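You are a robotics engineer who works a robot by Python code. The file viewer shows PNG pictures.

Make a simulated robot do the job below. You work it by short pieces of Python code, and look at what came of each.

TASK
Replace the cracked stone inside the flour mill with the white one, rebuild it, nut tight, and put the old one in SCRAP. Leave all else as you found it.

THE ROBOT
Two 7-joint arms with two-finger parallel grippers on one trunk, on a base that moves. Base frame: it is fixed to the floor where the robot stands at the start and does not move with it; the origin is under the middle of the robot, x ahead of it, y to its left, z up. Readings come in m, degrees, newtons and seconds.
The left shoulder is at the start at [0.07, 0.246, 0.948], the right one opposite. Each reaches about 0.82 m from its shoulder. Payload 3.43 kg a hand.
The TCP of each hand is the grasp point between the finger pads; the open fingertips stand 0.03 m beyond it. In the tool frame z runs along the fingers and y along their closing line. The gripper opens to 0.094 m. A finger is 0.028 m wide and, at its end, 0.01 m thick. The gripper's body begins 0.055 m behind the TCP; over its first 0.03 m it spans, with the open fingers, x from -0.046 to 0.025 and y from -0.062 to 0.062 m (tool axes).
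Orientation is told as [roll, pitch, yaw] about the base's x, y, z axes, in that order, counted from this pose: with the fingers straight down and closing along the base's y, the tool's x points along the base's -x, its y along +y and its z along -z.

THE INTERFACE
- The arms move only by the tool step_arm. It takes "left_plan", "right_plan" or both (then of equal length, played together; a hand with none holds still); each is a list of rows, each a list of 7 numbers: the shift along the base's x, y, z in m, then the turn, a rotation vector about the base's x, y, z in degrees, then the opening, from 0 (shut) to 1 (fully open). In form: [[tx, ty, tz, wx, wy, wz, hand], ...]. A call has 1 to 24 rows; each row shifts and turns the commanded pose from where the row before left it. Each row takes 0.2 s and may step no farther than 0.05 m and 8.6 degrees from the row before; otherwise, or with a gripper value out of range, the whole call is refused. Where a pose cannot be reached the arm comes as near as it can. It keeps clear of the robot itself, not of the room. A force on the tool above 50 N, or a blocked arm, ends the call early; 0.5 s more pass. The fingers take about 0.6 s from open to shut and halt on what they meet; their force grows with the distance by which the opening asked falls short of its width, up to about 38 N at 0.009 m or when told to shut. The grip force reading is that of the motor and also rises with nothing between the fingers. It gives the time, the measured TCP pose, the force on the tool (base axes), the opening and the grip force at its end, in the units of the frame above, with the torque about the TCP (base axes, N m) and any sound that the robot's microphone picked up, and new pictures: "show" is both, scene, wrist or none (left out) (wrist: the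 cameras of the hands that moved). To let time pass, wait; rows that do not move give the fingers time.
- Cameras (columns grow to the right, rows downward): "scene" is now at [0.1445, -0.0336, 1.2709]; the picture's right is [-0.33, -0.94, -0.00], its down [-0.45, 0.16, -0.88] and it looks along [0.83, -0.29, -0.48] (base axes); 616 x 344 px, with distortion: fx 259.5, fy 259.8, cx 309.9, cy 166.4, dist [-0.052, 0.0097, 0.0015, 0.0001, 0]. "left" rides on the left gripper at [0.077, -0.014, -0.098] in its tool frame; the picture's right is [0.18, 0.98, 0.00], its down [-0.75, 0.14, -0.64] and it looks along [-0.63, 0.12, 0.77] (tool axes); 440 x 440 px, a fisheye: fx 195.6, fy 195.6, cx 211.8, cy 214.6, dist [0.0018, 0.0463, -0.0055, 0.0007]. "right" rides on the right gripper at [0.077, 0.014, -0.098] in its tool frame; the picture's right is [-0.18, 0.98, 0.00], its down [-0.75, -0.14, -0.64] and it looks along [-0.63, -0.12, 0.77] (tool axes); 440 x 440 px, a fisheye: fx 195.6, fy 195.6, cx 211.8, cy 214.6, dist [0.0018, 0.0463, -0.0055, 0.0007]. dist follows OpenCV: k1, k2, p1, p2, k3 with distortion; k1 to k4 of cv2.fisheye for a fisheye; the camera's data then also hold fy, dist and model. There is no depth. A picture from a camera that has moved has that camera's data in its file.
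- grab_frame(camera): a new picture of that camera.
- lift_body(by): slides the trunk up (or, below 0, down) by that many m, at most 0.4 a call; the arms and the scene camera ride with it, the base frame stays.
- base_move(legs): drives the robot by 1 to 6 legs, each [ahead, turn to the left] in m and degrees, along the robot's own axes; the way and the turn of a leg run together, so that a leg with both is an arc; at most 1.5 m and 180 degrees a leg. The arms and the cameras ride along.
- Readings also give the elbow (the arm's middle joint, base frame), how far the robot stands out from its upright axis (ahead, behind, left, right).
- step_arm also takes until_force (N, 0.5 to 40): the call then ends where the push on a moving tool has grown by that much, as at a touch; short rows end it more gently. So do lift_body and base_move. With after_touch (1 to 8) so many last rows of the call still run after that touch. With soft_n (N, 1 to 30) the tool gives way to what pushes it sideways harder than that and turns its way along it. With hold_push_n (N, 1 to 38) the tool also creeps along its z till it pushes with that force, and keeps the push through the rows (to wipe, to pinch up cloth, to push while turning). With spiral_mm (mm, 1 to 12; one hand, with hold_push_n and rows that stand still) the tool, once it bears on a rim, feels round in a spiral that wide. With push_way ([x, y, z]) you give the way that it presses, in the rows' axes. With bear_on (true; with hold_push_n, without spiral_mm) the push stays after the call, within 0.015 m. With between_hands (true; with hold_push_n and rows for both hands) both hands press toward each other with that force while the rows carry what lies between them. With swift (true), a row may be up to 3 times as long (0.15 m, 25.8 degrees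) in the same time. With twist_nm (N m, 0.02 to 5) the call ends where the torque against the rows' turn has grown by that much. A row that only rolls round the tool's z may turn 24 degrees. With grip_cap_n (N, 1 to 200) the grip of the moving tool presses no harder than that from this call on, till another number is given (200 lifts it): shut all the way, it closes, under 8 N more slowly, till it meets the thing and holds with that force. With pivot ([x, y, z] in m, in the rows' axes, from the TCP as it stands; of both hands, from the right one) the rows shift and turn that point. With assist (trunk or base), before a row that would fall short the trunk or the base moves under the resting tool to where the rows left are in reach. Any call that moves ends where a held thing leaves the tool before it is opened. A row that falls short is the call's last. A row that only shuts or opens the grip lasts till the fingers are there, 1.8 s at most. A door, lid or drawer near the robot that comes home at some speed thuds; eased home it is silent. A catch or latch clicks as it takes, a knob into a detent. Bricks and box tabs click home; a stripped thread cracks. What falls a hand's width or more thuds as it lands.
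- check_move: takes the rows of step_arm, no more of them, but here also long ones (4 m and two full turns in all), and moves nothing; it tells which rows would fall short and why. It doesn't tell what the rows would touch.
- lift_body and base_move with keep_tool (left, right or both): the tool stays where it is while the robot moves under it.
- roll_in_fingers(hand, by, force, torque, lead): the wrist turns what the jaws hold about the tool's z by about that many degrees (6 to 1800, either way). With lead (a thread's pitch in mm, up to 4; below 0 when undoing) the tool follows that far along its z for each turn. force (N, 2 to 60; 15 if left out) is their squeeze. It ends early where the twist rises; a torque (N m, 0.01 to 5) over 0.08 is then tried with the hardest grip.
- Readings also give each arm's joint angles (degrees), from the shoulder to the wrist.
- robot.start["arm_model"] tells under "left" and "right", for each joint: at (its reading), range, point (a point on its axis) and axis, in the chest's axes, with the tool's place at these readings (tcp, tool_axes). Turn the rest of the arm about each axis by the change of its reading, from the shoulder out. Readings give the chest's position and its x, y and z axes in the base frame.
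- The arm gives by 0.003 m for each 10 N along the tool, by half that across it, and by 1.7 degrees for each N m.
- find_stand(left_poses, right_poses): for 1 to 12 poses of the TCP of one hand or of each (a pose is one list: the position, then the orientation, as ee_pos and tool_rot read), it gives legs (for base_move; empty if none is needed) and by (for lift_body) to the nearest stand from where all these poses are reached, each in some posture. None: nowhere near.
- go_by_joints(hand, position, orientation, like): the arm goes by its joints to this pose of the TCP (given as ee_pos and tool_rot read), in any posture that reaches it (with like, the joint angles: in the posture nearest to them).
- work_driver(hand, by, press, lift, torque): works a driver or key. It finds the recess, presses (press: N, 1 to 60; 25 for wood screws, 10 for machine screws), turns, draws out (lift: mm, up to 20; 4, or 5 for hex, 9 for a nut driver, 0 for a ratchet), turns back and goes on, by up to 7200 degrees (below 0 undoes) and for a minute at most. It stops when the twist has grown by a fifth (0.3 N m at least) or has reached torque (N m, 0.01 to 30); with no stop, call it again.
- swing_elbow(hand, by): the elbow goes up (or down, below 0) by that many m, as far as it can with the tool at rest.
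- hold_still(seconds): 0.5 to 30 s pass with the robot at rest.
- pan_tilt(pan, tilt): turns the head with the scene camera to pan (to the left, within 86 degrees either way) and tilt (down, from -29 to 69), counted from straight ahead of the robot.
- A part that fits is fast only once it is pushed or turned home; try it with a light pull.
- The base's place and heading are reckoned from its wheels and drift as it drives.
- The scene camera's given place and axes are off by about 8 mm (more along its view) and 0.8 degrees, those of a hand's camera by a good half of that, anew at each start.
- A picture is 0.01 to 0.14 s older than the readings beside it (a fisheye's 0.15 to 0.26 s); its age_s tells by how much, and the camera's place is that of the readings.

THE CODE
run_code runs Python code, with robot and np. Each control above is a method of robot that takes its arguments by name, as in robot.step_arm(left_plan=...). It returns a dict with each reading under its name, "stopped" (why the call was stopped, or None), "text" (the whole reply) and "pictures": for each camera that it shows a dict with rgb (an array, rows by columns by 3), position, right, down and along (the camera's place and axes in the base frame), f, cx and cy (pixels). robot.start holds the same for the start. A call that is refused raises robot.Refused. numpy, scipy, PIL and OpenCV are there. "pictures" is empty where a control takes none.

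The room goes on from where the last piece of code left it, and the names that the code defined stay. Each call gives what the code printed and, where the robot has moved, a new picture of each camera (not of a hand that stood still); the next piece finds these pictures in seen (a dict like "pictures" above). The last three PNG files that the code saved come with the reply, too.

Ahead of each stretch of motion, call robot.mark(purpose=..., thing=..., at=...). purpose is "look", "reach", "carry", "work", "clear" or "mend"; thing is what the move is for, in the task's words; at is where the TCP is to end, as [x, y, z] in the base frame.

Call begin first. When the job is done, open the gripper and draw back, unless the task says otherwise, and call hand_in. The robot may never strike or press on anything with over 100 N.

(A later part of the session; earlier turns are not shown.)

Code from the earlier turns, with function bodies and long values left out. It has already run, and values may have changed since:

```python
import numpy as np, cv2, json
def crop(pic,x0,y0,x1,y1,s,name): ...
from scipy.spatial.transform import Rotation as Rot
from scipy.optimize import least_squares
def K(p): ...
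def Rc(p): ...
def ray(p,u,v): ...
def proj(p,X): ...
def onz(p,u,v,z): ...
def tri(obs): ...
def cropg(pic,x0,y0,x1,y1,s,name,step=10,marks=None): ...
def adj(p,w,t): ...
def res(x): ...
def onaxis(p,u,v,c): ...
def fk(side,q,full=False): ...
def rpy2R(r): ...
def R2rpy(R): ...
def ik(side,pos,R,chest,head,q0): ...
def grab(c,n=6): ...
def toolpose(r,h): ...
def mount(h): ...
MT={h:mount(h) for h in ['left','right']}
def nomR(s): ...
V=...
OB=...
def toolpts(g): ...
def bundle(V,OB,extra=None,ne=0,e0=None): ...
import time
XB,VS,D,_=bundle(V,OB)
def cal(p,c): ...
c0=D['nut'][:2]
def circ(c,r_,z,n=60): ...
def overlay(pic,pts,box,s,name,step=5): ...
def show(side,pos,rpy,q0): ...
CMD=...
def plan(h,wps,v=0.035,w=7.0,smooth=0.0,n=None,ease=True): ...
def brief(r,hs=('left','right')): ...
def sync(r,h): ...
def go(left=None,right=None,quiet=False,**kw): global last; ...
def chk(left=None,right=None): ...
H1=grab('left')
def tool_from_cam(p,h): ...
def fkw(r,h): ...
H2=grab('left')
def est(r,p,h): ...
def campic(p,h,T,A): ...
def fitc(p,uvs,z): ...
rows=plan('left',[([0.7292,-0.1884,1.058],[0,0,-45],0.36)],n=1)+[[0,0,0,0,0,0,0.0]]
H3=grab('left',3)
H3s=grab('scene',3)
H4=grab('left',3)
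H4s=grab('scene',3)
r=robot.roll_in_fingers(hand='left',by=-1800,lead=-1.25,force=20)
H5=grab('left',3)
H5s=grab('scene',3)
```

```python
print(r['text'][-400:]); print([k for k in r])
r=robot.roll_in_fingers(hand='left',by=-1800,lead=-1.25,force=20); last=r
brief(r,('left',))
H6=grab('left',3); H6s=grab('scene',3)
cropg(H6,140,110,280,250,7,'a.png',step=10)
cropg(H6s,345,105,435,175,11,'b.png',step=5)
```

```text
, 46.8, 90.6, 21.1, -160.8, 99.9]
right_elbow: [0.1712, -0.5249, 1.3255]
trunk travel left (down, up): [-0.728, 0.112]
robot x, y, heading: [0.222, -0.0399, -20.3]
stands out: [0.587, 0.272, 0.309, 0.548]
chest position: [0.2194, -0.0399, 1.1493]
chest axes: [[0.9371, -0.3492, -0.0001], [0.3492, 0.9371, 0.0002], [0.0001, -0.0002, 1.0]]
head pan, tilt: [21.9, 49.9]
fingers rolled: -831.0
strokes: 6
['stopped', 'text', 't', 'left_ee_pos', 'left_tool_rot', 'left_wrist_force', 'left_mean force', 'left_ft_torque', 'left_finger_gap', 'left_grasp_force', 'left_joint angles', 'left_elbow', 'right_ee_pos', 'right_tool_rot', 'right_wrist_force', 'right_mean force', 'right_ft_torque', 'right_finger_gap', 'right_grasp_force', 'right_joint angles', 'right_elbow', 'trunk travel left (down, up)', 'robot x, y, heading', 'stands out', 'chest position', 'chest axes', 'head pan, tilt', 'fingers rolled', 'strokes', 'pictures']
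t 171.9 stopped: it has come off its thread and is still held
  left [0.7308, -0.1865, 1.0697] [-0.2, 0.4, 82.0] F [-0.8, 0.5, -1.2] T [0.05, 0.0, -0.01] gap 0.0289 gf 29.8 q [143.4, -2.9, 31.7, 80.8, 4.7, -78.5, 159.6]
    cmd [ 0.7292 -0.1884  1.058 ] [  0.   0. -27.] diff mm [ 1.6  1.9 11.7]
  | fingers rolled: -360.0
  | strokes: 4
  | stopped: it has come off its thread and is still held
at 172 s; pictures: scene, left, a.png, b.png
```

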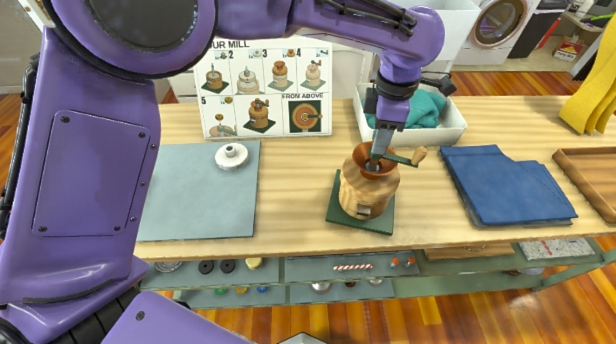

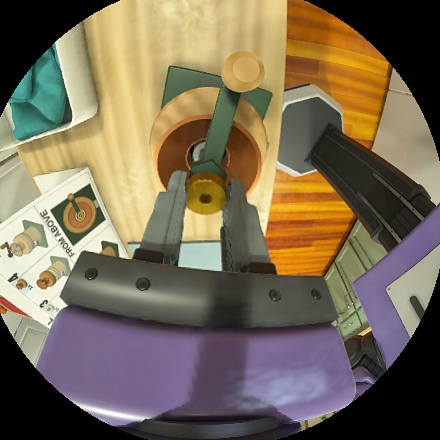

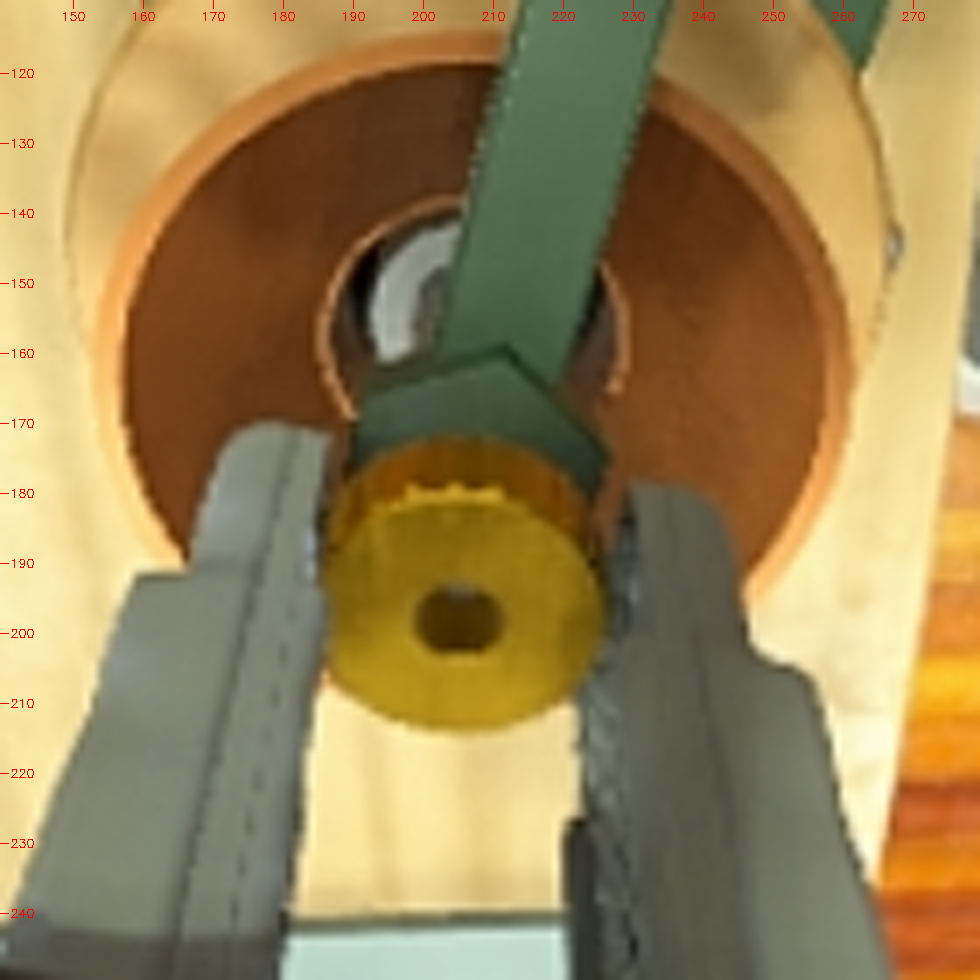

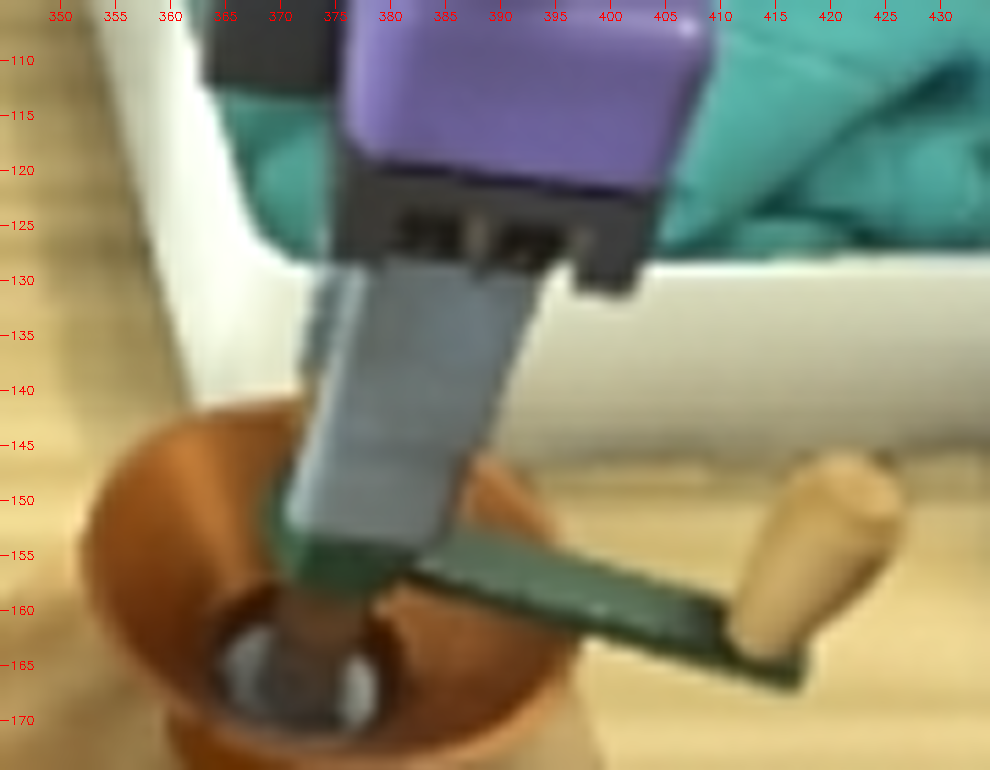

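```python
pt=cal(MT['left'],'left')
def fitc_tool(pt,uvs,rad):
    def f(x):
        Q=np.array([onz(pt,*uv,x[2])[:2] for uv in uvs]); return np.linalg.norm(Q-x[:2],axis=1)-rad
    o=least_squares(f,[0,0,0.02]); return o.x,np.abs(o.fun).max()
print('nut in tool',[onz(pt,205,198.2,z) for z in (.019,.021,.023)])
T,A=est(r,H6,'left'); print(T,R2rpy(A)); NUT_OFF=(T.copy(),A.copy())
CMD['left']=[np.array([0.7298,-0.1875,1.069]),rpy2R([0,0,82]),0.0]
robot.mark(purpose="carry",thing="nut",at=[0.70,0.14,0.857])
r=go(left=plan('left',[([0.7298,-0.1875,1.084],None,0)],n=2,ease=False),until_force=6)
if not r['stopped']:
    rows=plan('left',[([0.7298,-0.1875,1.115],None,0),([0.71,0.04,1.08],[0,0,76],0),([0.70,0.14,0.94],[0,0,73],0),([0.70,0.14,0.87],None,0)],v=0.04,smooth=0.7)
    print(len(rows)); chk(left=rows)
    r=go(left=rows)
    H7=grab('left',3); H7s=grab('scene',3)
    cropg(H7s,330,120,435,200,10,'a.png',step=5)
    cropg(H7,140,110,280,250,7,'b.png',step=10)
```

```text
nut in tool [array([ 0.0003, -0.0002,  0.019 ]), array([-0.0011, -0.    ,  0.021 ]), array([-0.0025,  0.0002,  0.023 ])]
[ 0.7304 -0.1867  1.0692] [-0.1655  0.3575 82.0341]
t 173.0 stopped: None
  left [0.7293, -0.1868, 1.0857] [-0.2, 0.4, 82.0] F [-0.3, 0.0, -1.8] T [0.01, -0.01, -0.01] gap 0.0287 gf 37.8 q [144.6, -2.8, 32.1, 79.6, 6.3, -81.3, 160.3]
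    cmd [ 0.7298 -0.1875  1.084 ] [ 0.  0. 82.] diff mm [-0.5  0.7  1.7]
  | left joints allow a turn about the tool's z of: [360.0, -20.0]
15
every row is in reach
t 176.5 stopped: None
  left [0.6992, 0.1414, 0.8703] [-0.1, 0.5, 73.0] F [-0.8, 0.2, -0.9] T [0.02, -0.02, -0.03] gap 0.0287 gf 38.0 q [150.3, 36.1, -4.8, 125.5, -50.7, -37.2, 134.9]
    cmd [0.7  0.14 0.87] [ 0.  0. 73.] diff mm [-0.8  1.4  0.3]
  | left joints allow a turn about the tool's z of: [330.0, -130.0]
at 177 s; pictures: scene, left, a.png, b.png
```

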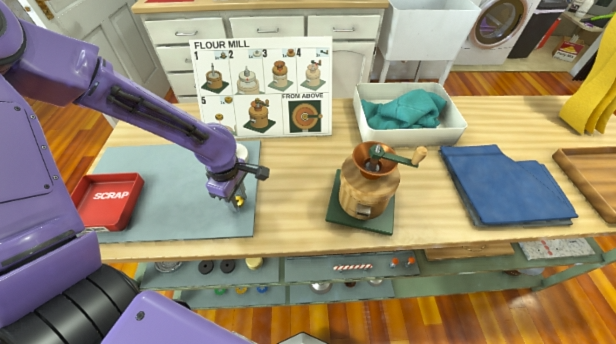

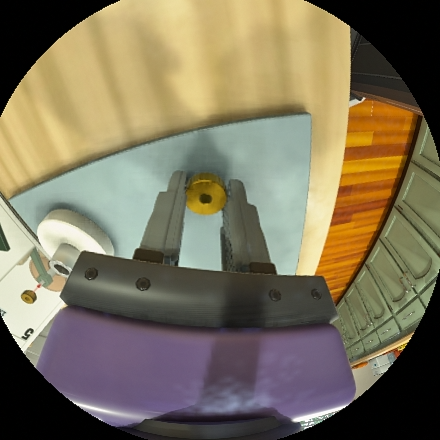

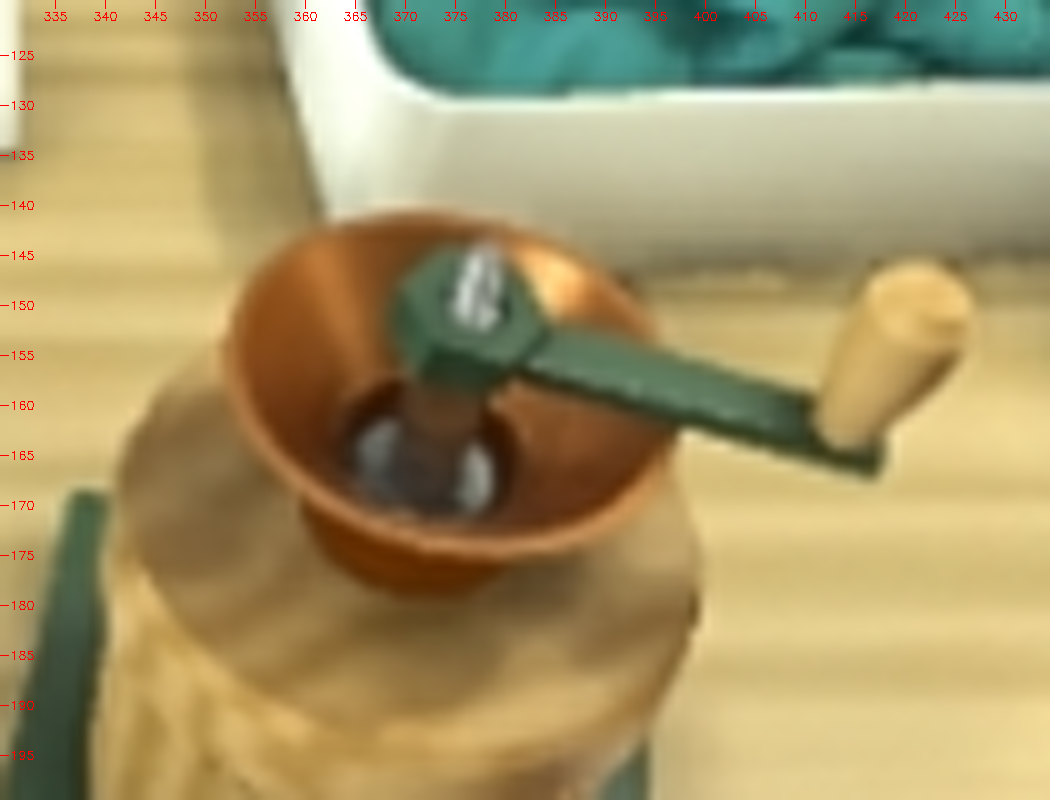

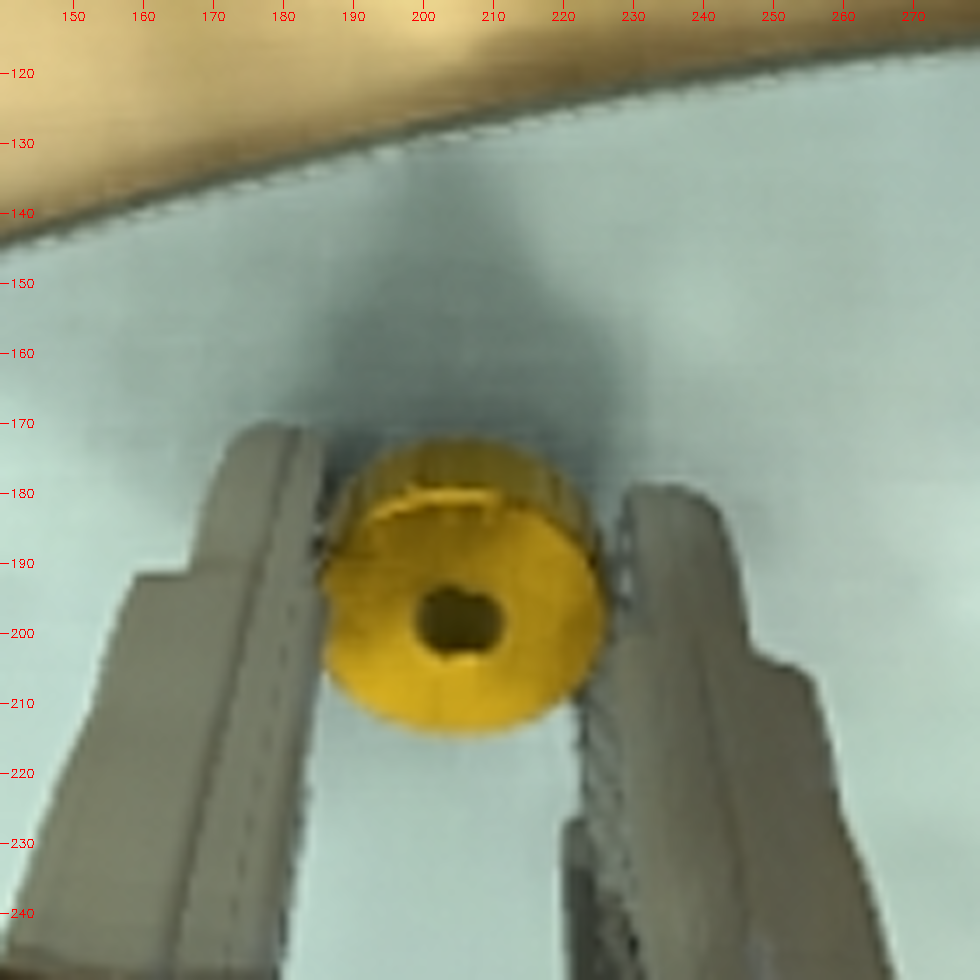

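```python
kn=onz(cal(H7s,'scene'),421.3,148.8,D['knob'][2]); print(kn, np.degrees(np.arctan2(*(kn[:2]-c0)[::-1])), np.degrees(np.arctan2(*(D['knob'][:2]-c0)[::-1])))
r=go(left=[[0,0,-0.004,0,0,0,0]]*6,until_force=3)
NUT_PUT=(CMD['left'][0].copy(),CMD['left'][1].copy())
H8=grab('left',3)
if r['stopped']:
    robot.mark(purpose="clear",thing="nut",at=[0.70,0.14,0.90])
    r=go(left=[[0,0,0,0,0,0,0.5]])
    H9=grab('left',3)
    cropg(H9,140,110,280,250,7,'b.png',step=10)
```

```text
[ 0.7056 -0.2675  1.0539] -106.86144878823528 -101.1393703133162
STOPPED stopped in row 4 (left hand): the force on the tool changed by as much as was asked; the commanded pose now lies on the row's line, as far along as the tool got
t 177.8 stopped: stopped in row 4 (left hand): the force on the tool changed by as much as was asked; the commanded pose now lies on the row's line, as far along as the tool got
  left [0.6991, 0.141, 0.8656] [-0.1, 0.5, 73.0] F [1.3, 0.0, 0.5] T [0.01, -0.02, -0.01] gap 0.0287 gf 37.4 q [149.2, 36.1, -4.6, 125.2, -51.6, -36.5, 135.3]
    cmd [0.6991 0.141  0.8656] [-0.1  0.5 73. ] diff mm [0. 0. 0.]
  | left joints allow a turn about the tool's z of: [330.0, -130.0]
  | stopped in row 4 (left hand): the force on the tool changed by as much as was asked; the commanded pose now lies on the row's line, as far along as the tool got
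t 178.3 stopped: None
  left [0.699, 0.141, 0.8654] [-0.1, 0.4, 73.0] F [0.1, 0.4, 0.0] T [-0.01, -0.02, 0.0] gap 0.047 gf 0.0 q [149.1, 36.1, -4.6, 125.2, -51.7, -36.4, 135.3]
    cmd [0.6991 0.141  0.8656] [-0.1  0.5 73. ] diff mm [-0.1  0.  -0.2]
  | left_mean force: [-0.05, -0.05, 0.3]
  | right_mean force: [0.02, -0.02, 0.39]
  | left joints allow a turn about the tool's z of: [330.0, -130.0]
at 178 s; pictures: scene, left, b.png
```

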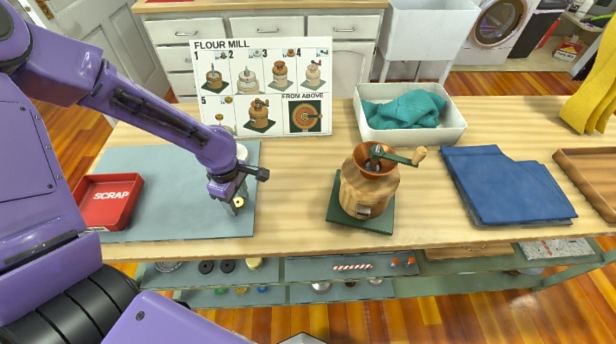

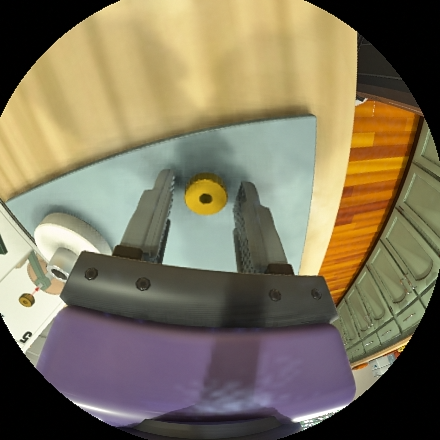

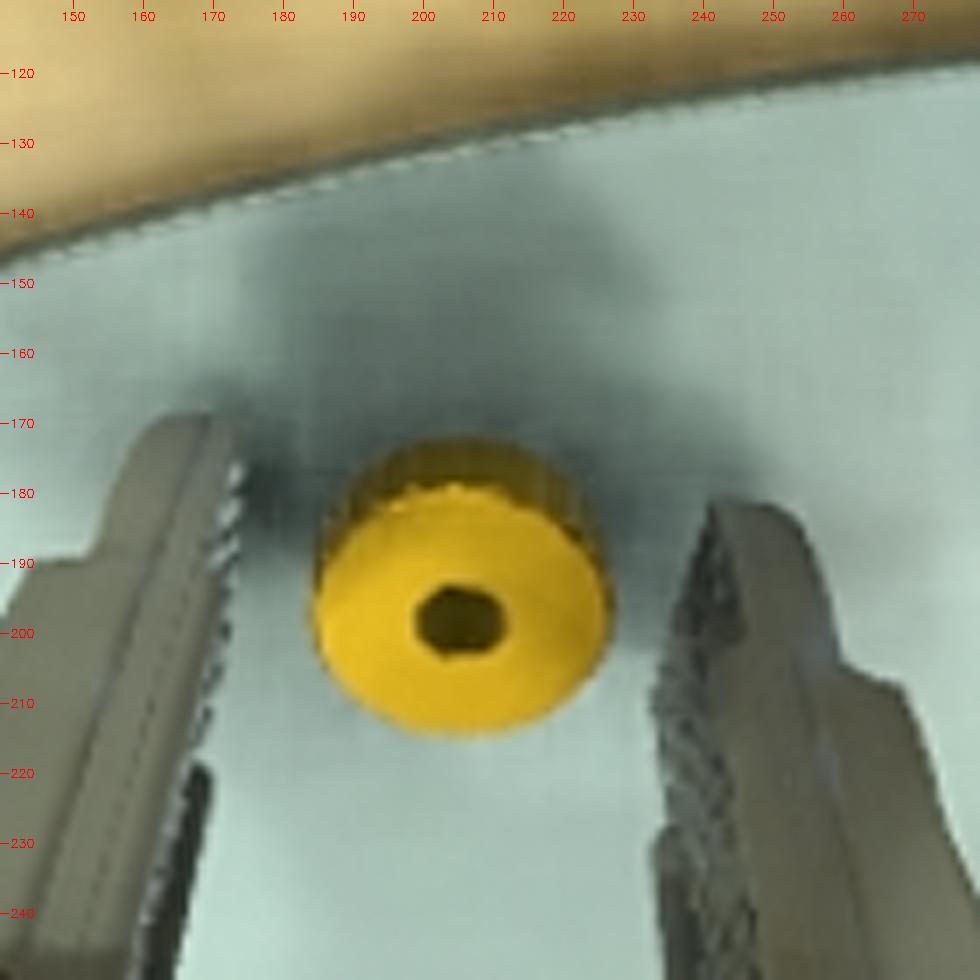

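```python
p9=cal(H9,'left'); T,A=tool_from_cam(H9,'left'); print(T,R2rpy(A), fkw(r,'left')[0], r['chest position'])
pts=np.array([D['m1'],D['m2'],D['wh'],D['cnut']]); print(proj(p9,pts))
cropg(H9,280,95,340,145,12,'a.png',step=5,marks=proj(p9,pts))
cropg(H9,0,180,130,320,7,'b.png',step=10,marks=proj(p9,pts))
H9s=grab('scene',4)
fp=np.array([T+A@np.array([a,s*0.0235,0.03]) for a in(-.013,.013) for s in(-1,1)])
overlay(cal(H9s,'scene'),np.vstack([fp,pts]),(195,150,285,245),10,'c.png')
```

```text
[0.7012 0.1414 0.8647] [-0.0063  0.3575 72.959 ] [0.6988 0.141  0.8659] [0.2194, -0.0397, 1.1489]
[[312.9155 113.7372]
 [  6.7763 200.5837]
 [ 59.7806 271.7281]
 [ 27.2284 299.0166]]
at 178 s; pictures: a.png, b.png, c.png
```

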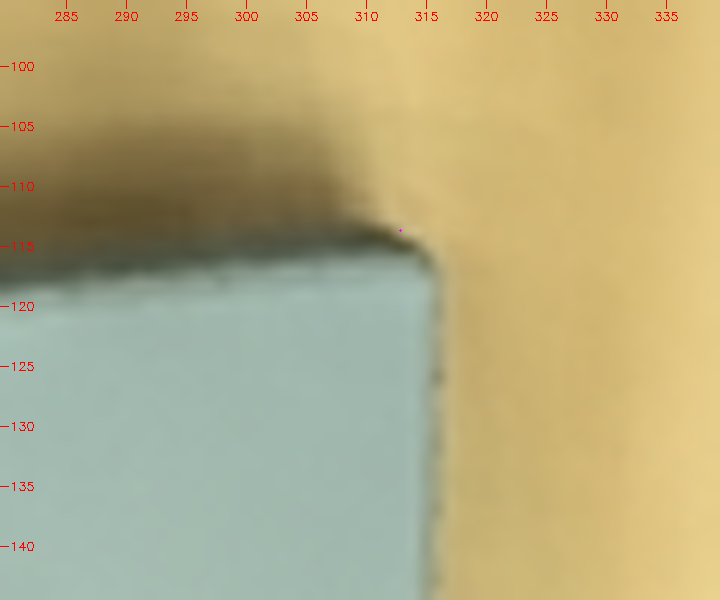

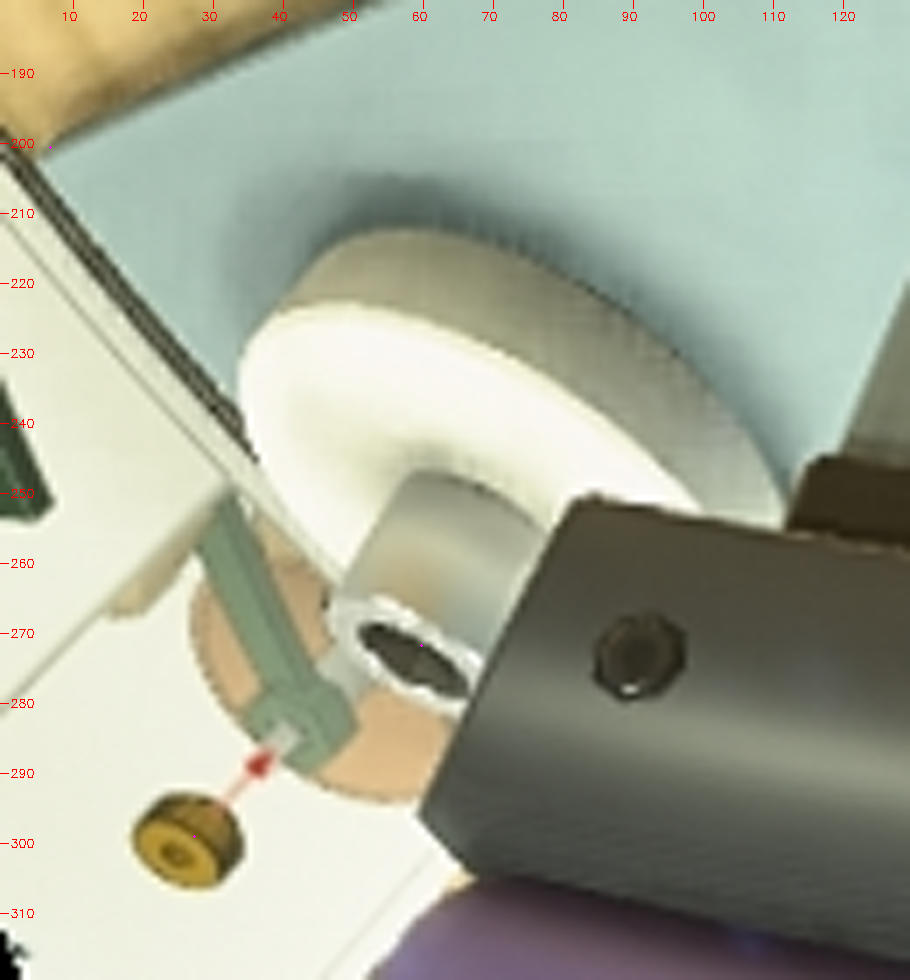

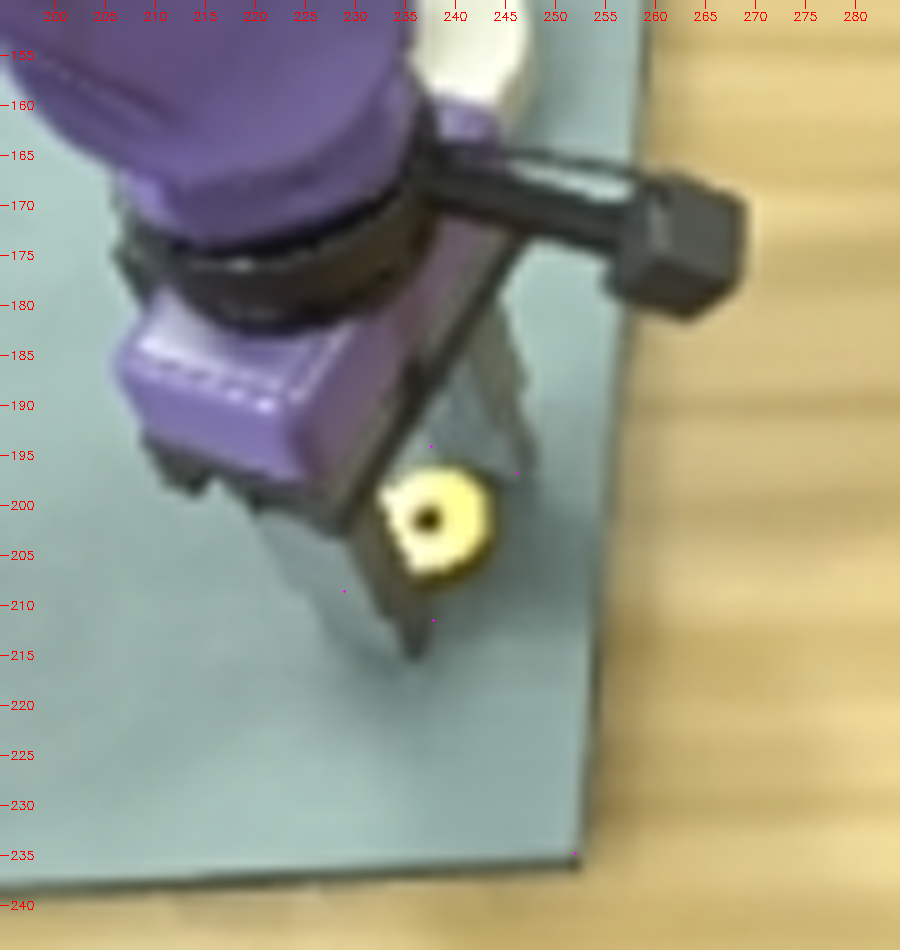

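```python
V.update({'H1':('left',H1,1),'H2':('left',H2,1),'H3':('left',H3,1),'H9':('left',H9,1),'S9':('scene',H9s,1),'H5':('left',H5,1)})
OB['m1'].update({'H9':(316,116),'S9':(252.4,235.3)}); OB['m2'].update({'H9':(4.5,201.5)}); OB['wh']['H9']=(58.7,274); OB['cnut']['H9']=(26.3,299.5)
OB['nut'].update({'H1':(204.4,168.1),'H2':(207.1,195.5),'H3':(205.6,197.3)})
OB['pNR'].update({'H1':(147,100),'H3':(148,84)}); OB['pFL'].update({'H1':(263.5,144.3)}); OB['knob']['H1']=(124.5,210.3)
OB['nm']={'H9':(205.3,198.3),'S9':(237.2,201.3)}
cropg(H5,150,50,290,130,8,'a.png'); cropg(H5,30,165,130,265,8,'b.png'); cropg(H1,320,70,440,230,6,'c.png')
for z in (.019,.021,.023,.025):
    c=onz(pt,205.3,198.3,z); rr=np.linalg.norm(onz(pt,184.2,198,z)-onz(pt,227,198.5,z))/2
    d=ray(pt,205,172); t=(c[0]+rr-pt['position'][0])/d[0]; print(z,c,rr,(pt['position']+t*d)[2], onz(pt,205,179.3,z)[0]-c[0],onz(pt,205.5,215,z)[0]-c[0])
```

```text
0.019 [0.0002 0.     0.019 ] 0.014869854178083643 0.02927626455512289 0.014853541914857604 -0.014833956977341065
0.021 [-0.0011  0.0002  0.021 ] 0.015137504635407481 0.03146123253630277 0.015120898759032317 -0.015100961301751925
0.023 [-0.0025  0.0004  0.023 ] 0.015405155092731316 0.033646200517482655 0.015388255603207016 -0.015367965626162813
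0.025 [-0.0039  0.0006  0.025 ] 0.015672805550055152 0.03583116849866255 0.0156556124473817 -0.015634969950573688
at 178 s; pictures: a.png, b.png, c.png
```

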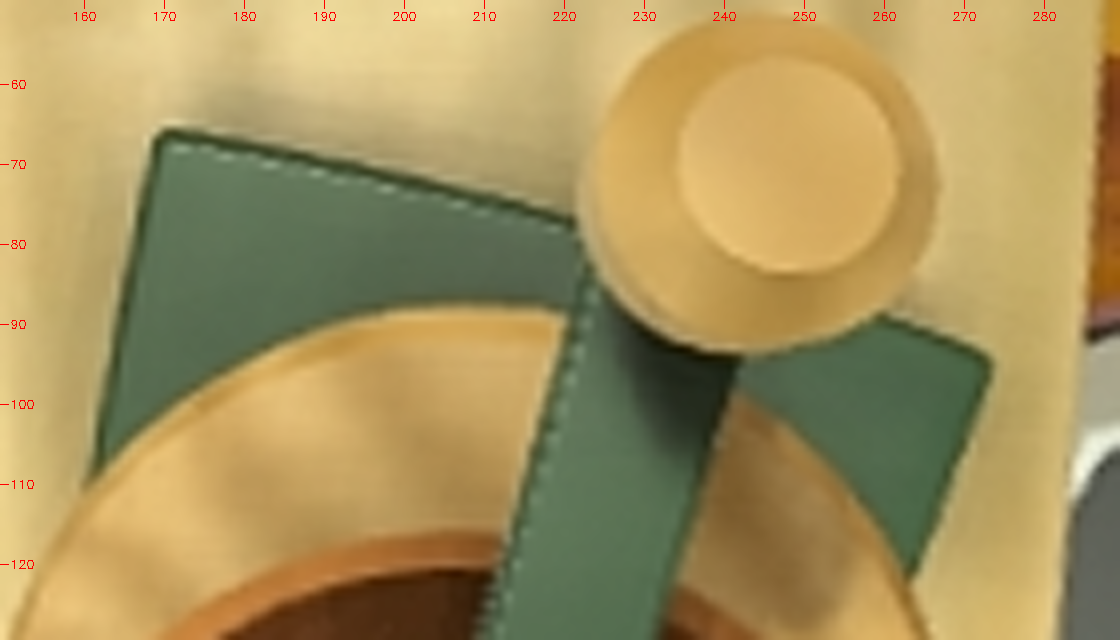

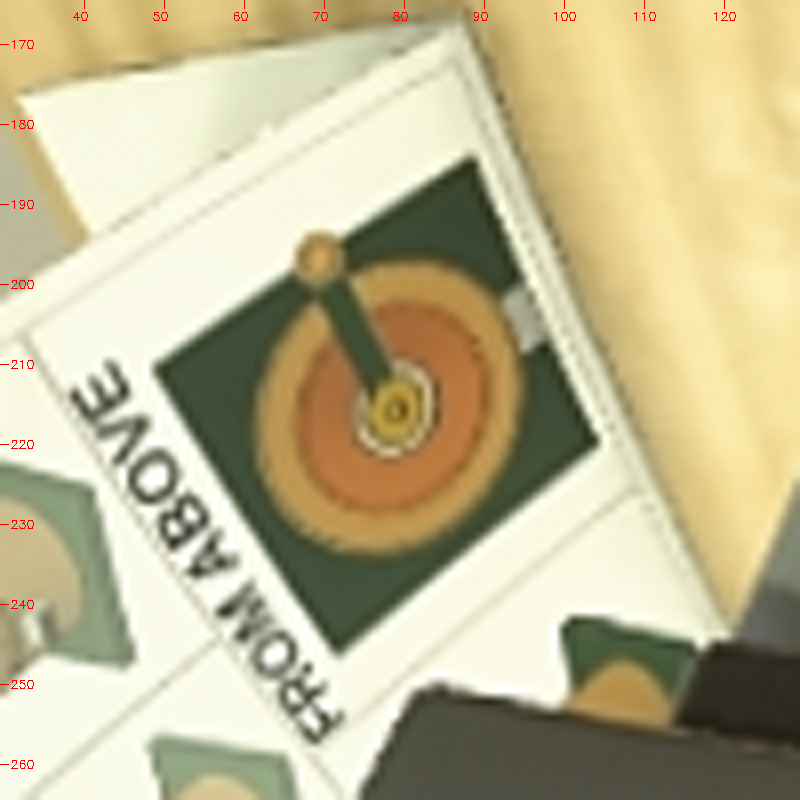

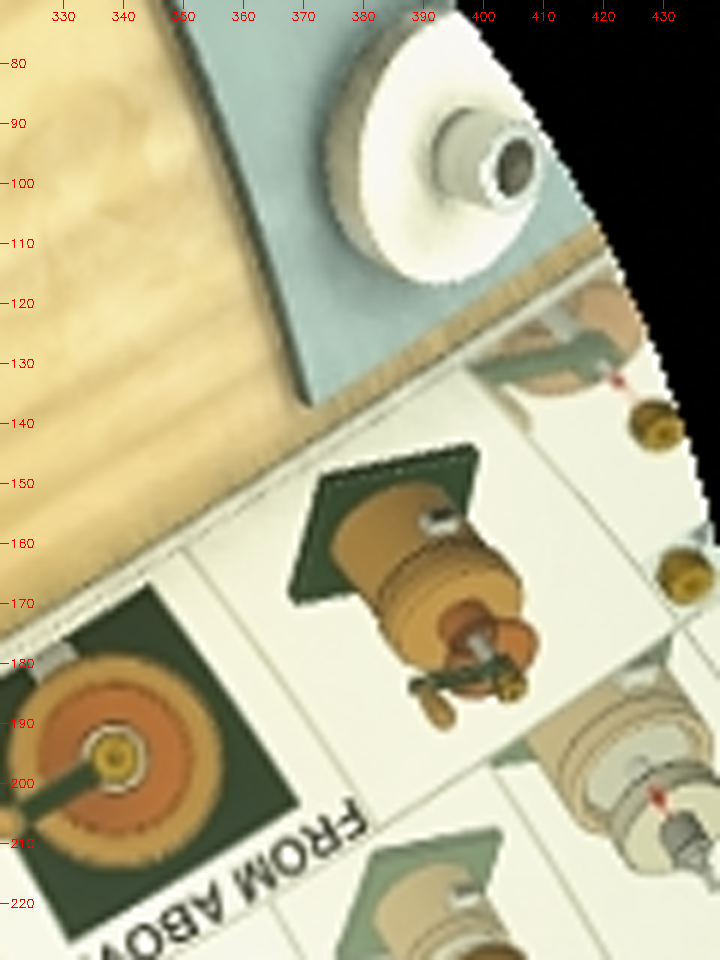

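```python
OB['pFR']['H5']=(169.3,66.5); OB['pNR']['H5']=(273.5,94.5); OB['ctop'].update({'H5':(78.8,215.6),'H1':(338.5,195.8)})
OB['m2']['H1']=(371.2,136.8); OB['wh']['H1']=(405,97.3); OB['cnut']['H1']=(428.8,140.3); OB['cnut2']['H1']=(433.6,165.3)
OB['nut2']={'H5':(205.4,199.5)}; del OB['nut2']
def extra(vs,D,e):
    return [(D['nm'][2]-D['m1'][2]-0.0105)/0.0005]
t0=time.time(); XB0=XB.copy(); D0=dict(D)
XB,VS,D,_=bundle(V,OB,extra); print(time.time()-t0)
n1=27
for i,v in enumerate(V): print(v,np.round(np.degrees(XB[n1+6*i:n1+6*i+3]),2),np.round(XB[n1+6*i+3:n1+6*i+6]*1000,1))
```

```text
rms 0.7119722625252112
[-0.9127  0.3843 -0.4811] [-0.0016  0.0069  0.0094] [0.1247 0.1522 0.1065] [0.0014 0.0012 0.0011]
[ 0.2227 -0.0031  0.454 ] [ 0.0041 -0.0035  0.0043] [0.1107 0.118  0.0979] [0.0003 0.0007 0.001 ]
[-0.1509 -0.6004  0.0879] [0.005  0.0003 0.0042] [0.1279 0.106  0.0988] [0.0003 0.0007 0.001 ]
odo [-0.0025  0.0017  0.0001] tool [ 0.0131  0.0296  0.0235 -0.0634  0.0391  0.0215]
m1 [0.6172 0.0904 0.8264] [0.0008 0.0009 0.0017] {}
m2 [0.9419 0.1203 0.8267] [0.0016 0.0012 0.0017] {}
wh [0.8616 0.1918 0.873 ] [0.0014 0.0012 0.0017] {}
pNR [ 0.6312 -0.2523  0.832 ] [0.0008 0.0009 0.0017] {'H3': [0.6, -1.7], 'H5': [-0.8, -0.2]}
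pNL [ 0.6662 -0.0882  0.8321] [0.0011 0.0009 0.0018] {}
pFR [ 0.7933 -0.2871  0.8319] [0.0011 0.001  0.0018] {}
pFL [ 0.8286 -0.1236  0.8319] [0.0012 0.001  0.0018] {}
nut [ 0.7293 -0.1876  1.0385] [0.0009 0.0007 0.0016] {}
knob [ 0.7121 -0.2685  1.0575] [0.001  0.0011 0.0017] {'R4': [1.3, 0.5]}
cnut [0.9853 0.2508 0.8854] [0.0019 0.0016 0.0018] {}
cnut2 [1.0135 0.2174 0.9323] [0.0022 0.0017 0.0021] {}
ctop [ 1.0069 -0.0218  0.8769] [0.0022 0.0013 0.0023] {}
cTR [ 1.1344 -0.0988  1.0811] [0.0044 0.0014 0.0026] {}
cTL [1.094  0.3175 1.0862] [0.0041 0.0029 0.0028] {'S1': [-0.4, -0.9]}
nm [0.7017 0.1451 0.8371] [0.0009 0.0012 0.0017] {'S9': [-0.7, 0.8]}
87.11343908309937
S0 [-0.   -0.02  0.03] [ 0.4 -0.3 -0.4]
L0 [ 0.   -0.01  0.02] [ 0.2 -0.1 -0.8]
R0 [ 0.   -0.02  0.01] [0.8 0.9 0.3]
S1 [ 0.01  0.04 -0.02] [ 0.5 -0.2 -0.3]
L1 [ 0.02 -0.03 -0.02] [-0.2 -0.1 -0.7]
R1 [-0.03  0.01  0.01] [0.6 0.7 0.2]
S2 [-0.    0.01 -0.03] [0.2 0.2 0.1]
S4 [0.01 0.01 0.03] [-0.2 -0.1  0.2]
L4 [-0.01 -0.05  0.03] [-0.8  0.   0.2]
R4 [-0.01 -0.01 -0.01] [ 0.2  0.5 -0.1]
H1 [-0.02 -0.    0.04] [ 0.3 -1.7  0.7]
H2 [-0.01  0.01  0.  ] [0.4 0.8 0.1]
H3 [0.05 0.02 0.06] [ 1.1 -1.4 -0.6]
H9 [ 0.    0.04 -0.08] [ 0.1 -1.3 -0.1]
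S9 [-0.01 -0.05 -0.  ] [-0.6  0.  -0.1]
H5 [ 0.03  0.02 -0.03] [ 0.  -2.4  0. ]
at 178 s; pictures: none, as the robot has not moved
```

```python
c0=np.array([0.7296,-0.1876]); pt=cal(MT['left'],'left')
NUT_PUT=(np.array([0.6995,0.141,0.8655]),rpy2R([0,0,73]))
CMD['left']=[np.array([0.6995,0.141,0.8655]),rpy2R([-0.1,0.45,73]),0.5]
rows=plan('left',[([0.70,0.14,0.95],None,0.5),([0.712,0.03,1.085],None,0.5),([c0[0],c0[1]+0.01,1.105],[0,0,73],0.52),([c0[0],c0[1],1.066],None,0.52)],v=0.04,smooth=0.6)
print(len(rows)); chk(left=rows)
robot.mark(purpose="reach",thing="crank",at=[float(c0[0]),float(c0[1]),1.044])
r=go(left=rows)
H10=grab('left',4); H10s=grab('scene',3)
cropg(H10,160,140,260,230,10,'a.png',step=5)
```

```text
15
every row is in reach
t 182.3 stopped: None
  left [0.7285, -0.1881, 1.0656] [-0.1, 0.1, 73.2] F [-0.4, 0.1, 0.8] T [0.03, -0.01, -0.01] gap 0.049 gf 0.1 q [142.3, -2.1, 33.1, 80.7, 2.7, -78.9, 152.3]
    cmd [ 0.7296 -0.1876  1.066 ] [ 0.  0. 73.] diff mm [-1.1 -0.5 -0.4]
  | left joints allow a turn about the tool's z of: [360.0, -30.0]
at 182 s; pictures: scene, left, a.png
```

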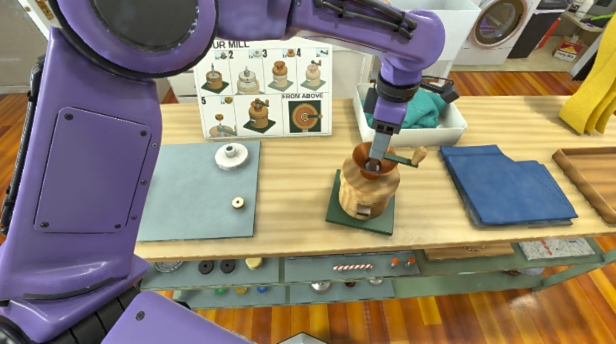

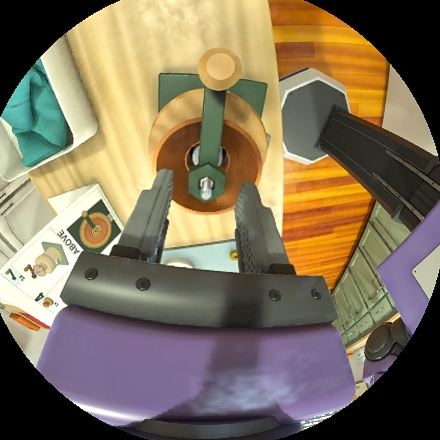

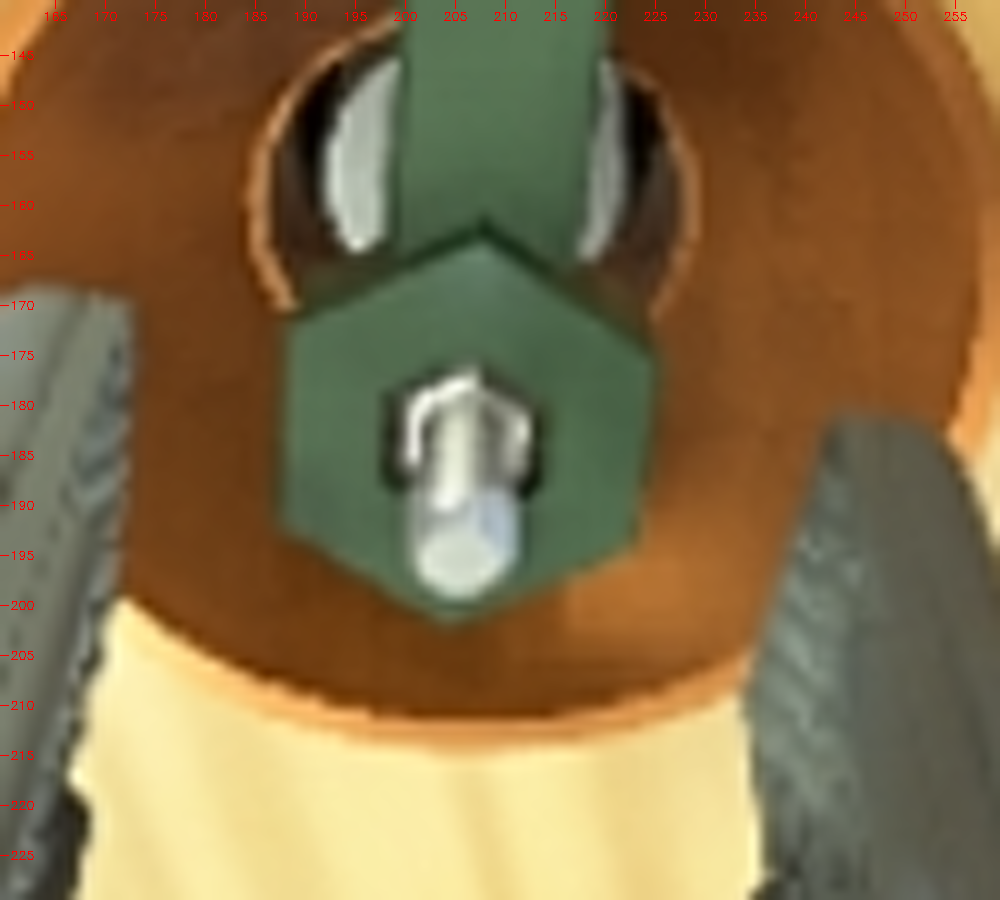

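```python
hexuv=[(207.7,163.7),(224.8,175.5),(223,193.7),(204.7,202.2),(187.3,192),(188.3,172)]
def hexfit(pt,uvs,z):
    Q=np.array([onz(pt,*uv,z)[:2] for uv in uvs]); c=Q.mean(0); a=np.degrees(np.arctan2(*(Q-c).T[::-1]))
    return c,np.linalg.norm(Q-c,axis=1).mean(),np.mean((a+30)%60-30)
for z in (.036,.038,.040): print(z,hexfit(pt,hexuv,z),'stud',onz(pt,205.5,195.3,z-0.0115), 'hole',onz(pt,197.7,184,z)[1],onz(pt,213.7,185,z)[1],'seat',onz(pt,199.7,183,z+.001)[1],onz(pt,212.5,184.5,z+.001)[1],onz(pt,206.5,177,z+.001))
print([onz(pt,*uv,.041) for uv in [(199.7,145),(219.5,145),(198.7,163),(217.7,163)]])
cropg(H10,180,40,260,170,7,'a.png',step=5)
```

```text
0.036 (array([ 0.0022, -0.0001]), np.float64(0.016524335945750368), np.float64(-5.41522877299015)) stud [-0.0007  0.0003  0.0245] hole -0.00625418120989676 0.005910430124031165 seat -0.0048387226070452614 0.005044240386236553 [ 0.0075 -0.0006  0.037 ]
0.038 (array([0.001, 0.   ]), np.float64(0.01678167894608542), np.float64(-5.415228772990147)) stud [-0.002   0.0004  0.0265] hole -0.006196176186118653 0.00615788164592334 seat -0.004759292337920941 0.005276394501618136 [ 0.0064 -0.0004  0.039 ]
0.04 (array([-0.0001,  0.0002]), np.float64(0.017039021946420475), np.float64(-5.415228772990159)) stud [-0.0034  0.0006  0.0285] hole -0.006138171162340544 0.006405333167815514 seat -0.004679862068796622 0.005508548616999719 [ 0.0053 -0.0003  0.041 ]
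[array([ 0.0303, -0.0094,  0.041 ]), array([0.0328, 0.0044, 0.041 ]), array([ 0.0161, -0.008 ,  0.041 ]), array([0.0186, 0.0059, 0.041 ])]
at 182 s; pictures: a.png
```

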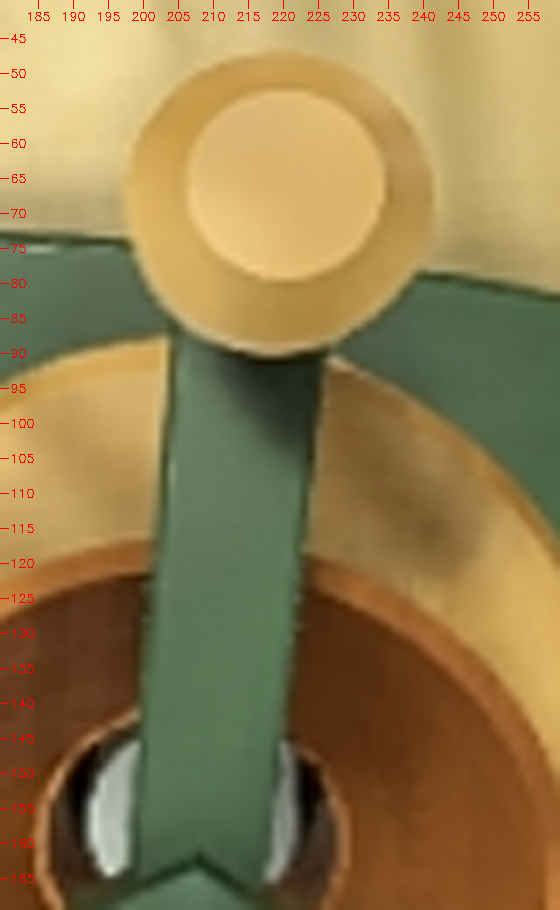

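```python
ps=cal(H10s,'scene'); k0=onz(VS['S4'],421.2,144.7,1.0565); e0=onz(VS['S4'],419.3,161.3,1.023)
print('level knob',k0,np.linalg.norm(k0[:2]-c0),np.degrees(np.arctan2(*(k0[:2]-c0)[::-1])),e0)
def crank_pose(al,yw):
    u=np.array([np.cos(np.radians(-101.5)),np.sin(np.radians(-101.5)),0]); ax=np.cross([0,0,1],u); piv=np.r_[c0,1.011]+0.008*u
    Rt=Rot.from_rotvec(ax*np.radians(al)).as_matrix(); Z=Rot.from_rotvec([0,0,np.radians(yw)]).as_matrix(); o=np.r_[c0,0]
    return lambda X:Z@(Rt@(X-piv)+piv-o)+o
nutpx=proj(VS['S4'],np.r_[c0,1.0375])[0]
def f(x):
    g=crank_pose(*x); return np.r_[proj(VS['S4'],g(k0))[0]-[421.3,148.8],proj(VS['S4'],g(e0))[0]-[417.6,164.6]]
o=least_squares(f,[3,0]); print(o.x,o.fun)
g=crank_pose(*o.x); T,A=est(r,H10,'left'); p10=campic(H10,'left',T,A); print(T,R2rpy(A))
print('knob pred',proj(p10,g(k0)),'obs 220,65.7; hub top',proj(p10,g(np.r_[c0,1.027])),'obs',np.mean(hexuv,0),'stud',proj(p10,np.r_[c0,1.0375]))
print(onz(p10,220,65.7,g(k0)[2]),g(k0))
```

```text
level knob [ 0.7142 -0.2683  1.0565] 0.08212716475123166 -100.78202658060535 [ 0.6995 -0.2721  1.023 ]
[10.8629  2.9921] [ 0.8791 -0.0544 -0.1667 -0.0928]
[ 0.729  -0.1882  1.0664] [-0.0259  0.0836 73.1487]
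knob pred [[205.7953  59.1723]] obs 220,65.7; hub top [[205.0324 181.9881]] obs [205.9667 183.1833] stud [[204.671  191.9655]]
[ 0.7102 -0.2717  1.0417] [ 0.7174 -0.2761  1.0417]
at 182 s; pictures: none, as the robot has not moved
```

```python
def crank_fit(pt,hexuv,knobuv,x0,Rh=None,kr=0.0822,kh=0.0295,verbose=True):
    def model(x):
        Rm=Rot.from_euler('ZYX',x[3:6],degrees=True).as_matrix()   # in tool frame: x along arm, z down
        a=np.radians([0,60,120,180,240,300]); H=np.c_[x[6]*np.cos(a),x[6]*np.sin(a),np.zeros(6)]
        return np.vstack([H,[kr,0,-kh]])@Rm.T+x[:3]
    obs=np.array(list(hexuv)+[knobuv],float); ok=~np.isnan(obs[:,0])
    def f(x):
        e=(proj(pt,model(x))-obs)[ok]; e[-1]*=0.4
        return np.r_[e.ravel()/0.3,(x[6]-(Rh or 0.017))/(0.0001 if Rh else 0.0004),x[5]/3]
    o=least_squares(f,x0,x_scale=[.001,.001,.001,1,1,1,.001]); sd=np.sqrt(np.diag(np.linalg.inv(o.jac.T@o.jac)))
    if verbose: print('pos',o.x[:3],'yaw,pitch,roll',o.x[3:6],'Rh',o.x[6],'sd',sd,'res',np.round(o.fun,1))
    return o.x
xc=crank_fit(pt,hexuv,(220.2,65.7),[0,0,.04,-5,-8,0,.017])
for kr,kh in [(.081,.0295),(.084,.0295),(.0822,.027),(.0822,.032)]: print(kr,kh,crank_fit(pt,hexuv,(220.2,65.7),[0,0,.04,-5,-8,0,.017],kr=kr,kh=kh,verbose=False))
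cropg(H3,70,150,200,250,8,'a.png'); cropg(H4,70,150,200,250,8,'b.png')
```

```text
pos [-0.0004  0.0003  0.0406] yaw,pitch,roll [-4.8702 -8.7224  1.4252] Rh 0.016499631826608508 sd [0.0005 0.0001 0.0009 0.2494 1.6783 0.7379 0.0001] res [ 0.2 -0.8  1.3 -1.5 -0.9  1.5 -1.  -0.6  0.5 -0.3  0.1  1.6 -0.3  0.2
 -1.3  0.5]
0.081 0.0295 [ 0.0007  0.0001  0.0389 -4.8783 -8.7029  1.4079  0.0163]
0.084 0.0295 [-0.0019  0.0005  0.0433 -4.8579 -8.7744  1.4514  0.0168]
0.0822 0.027 [ 0.0001  0.0002  0.0398 -4.8277 -8.6166  1.5384  0.0164]
0.0822 0.032 [-0.0008  0.0003  0.0415 -4.9095 -8.8042  1.314   0.0166]
at 182 s; pictures: a.png, b.png
```

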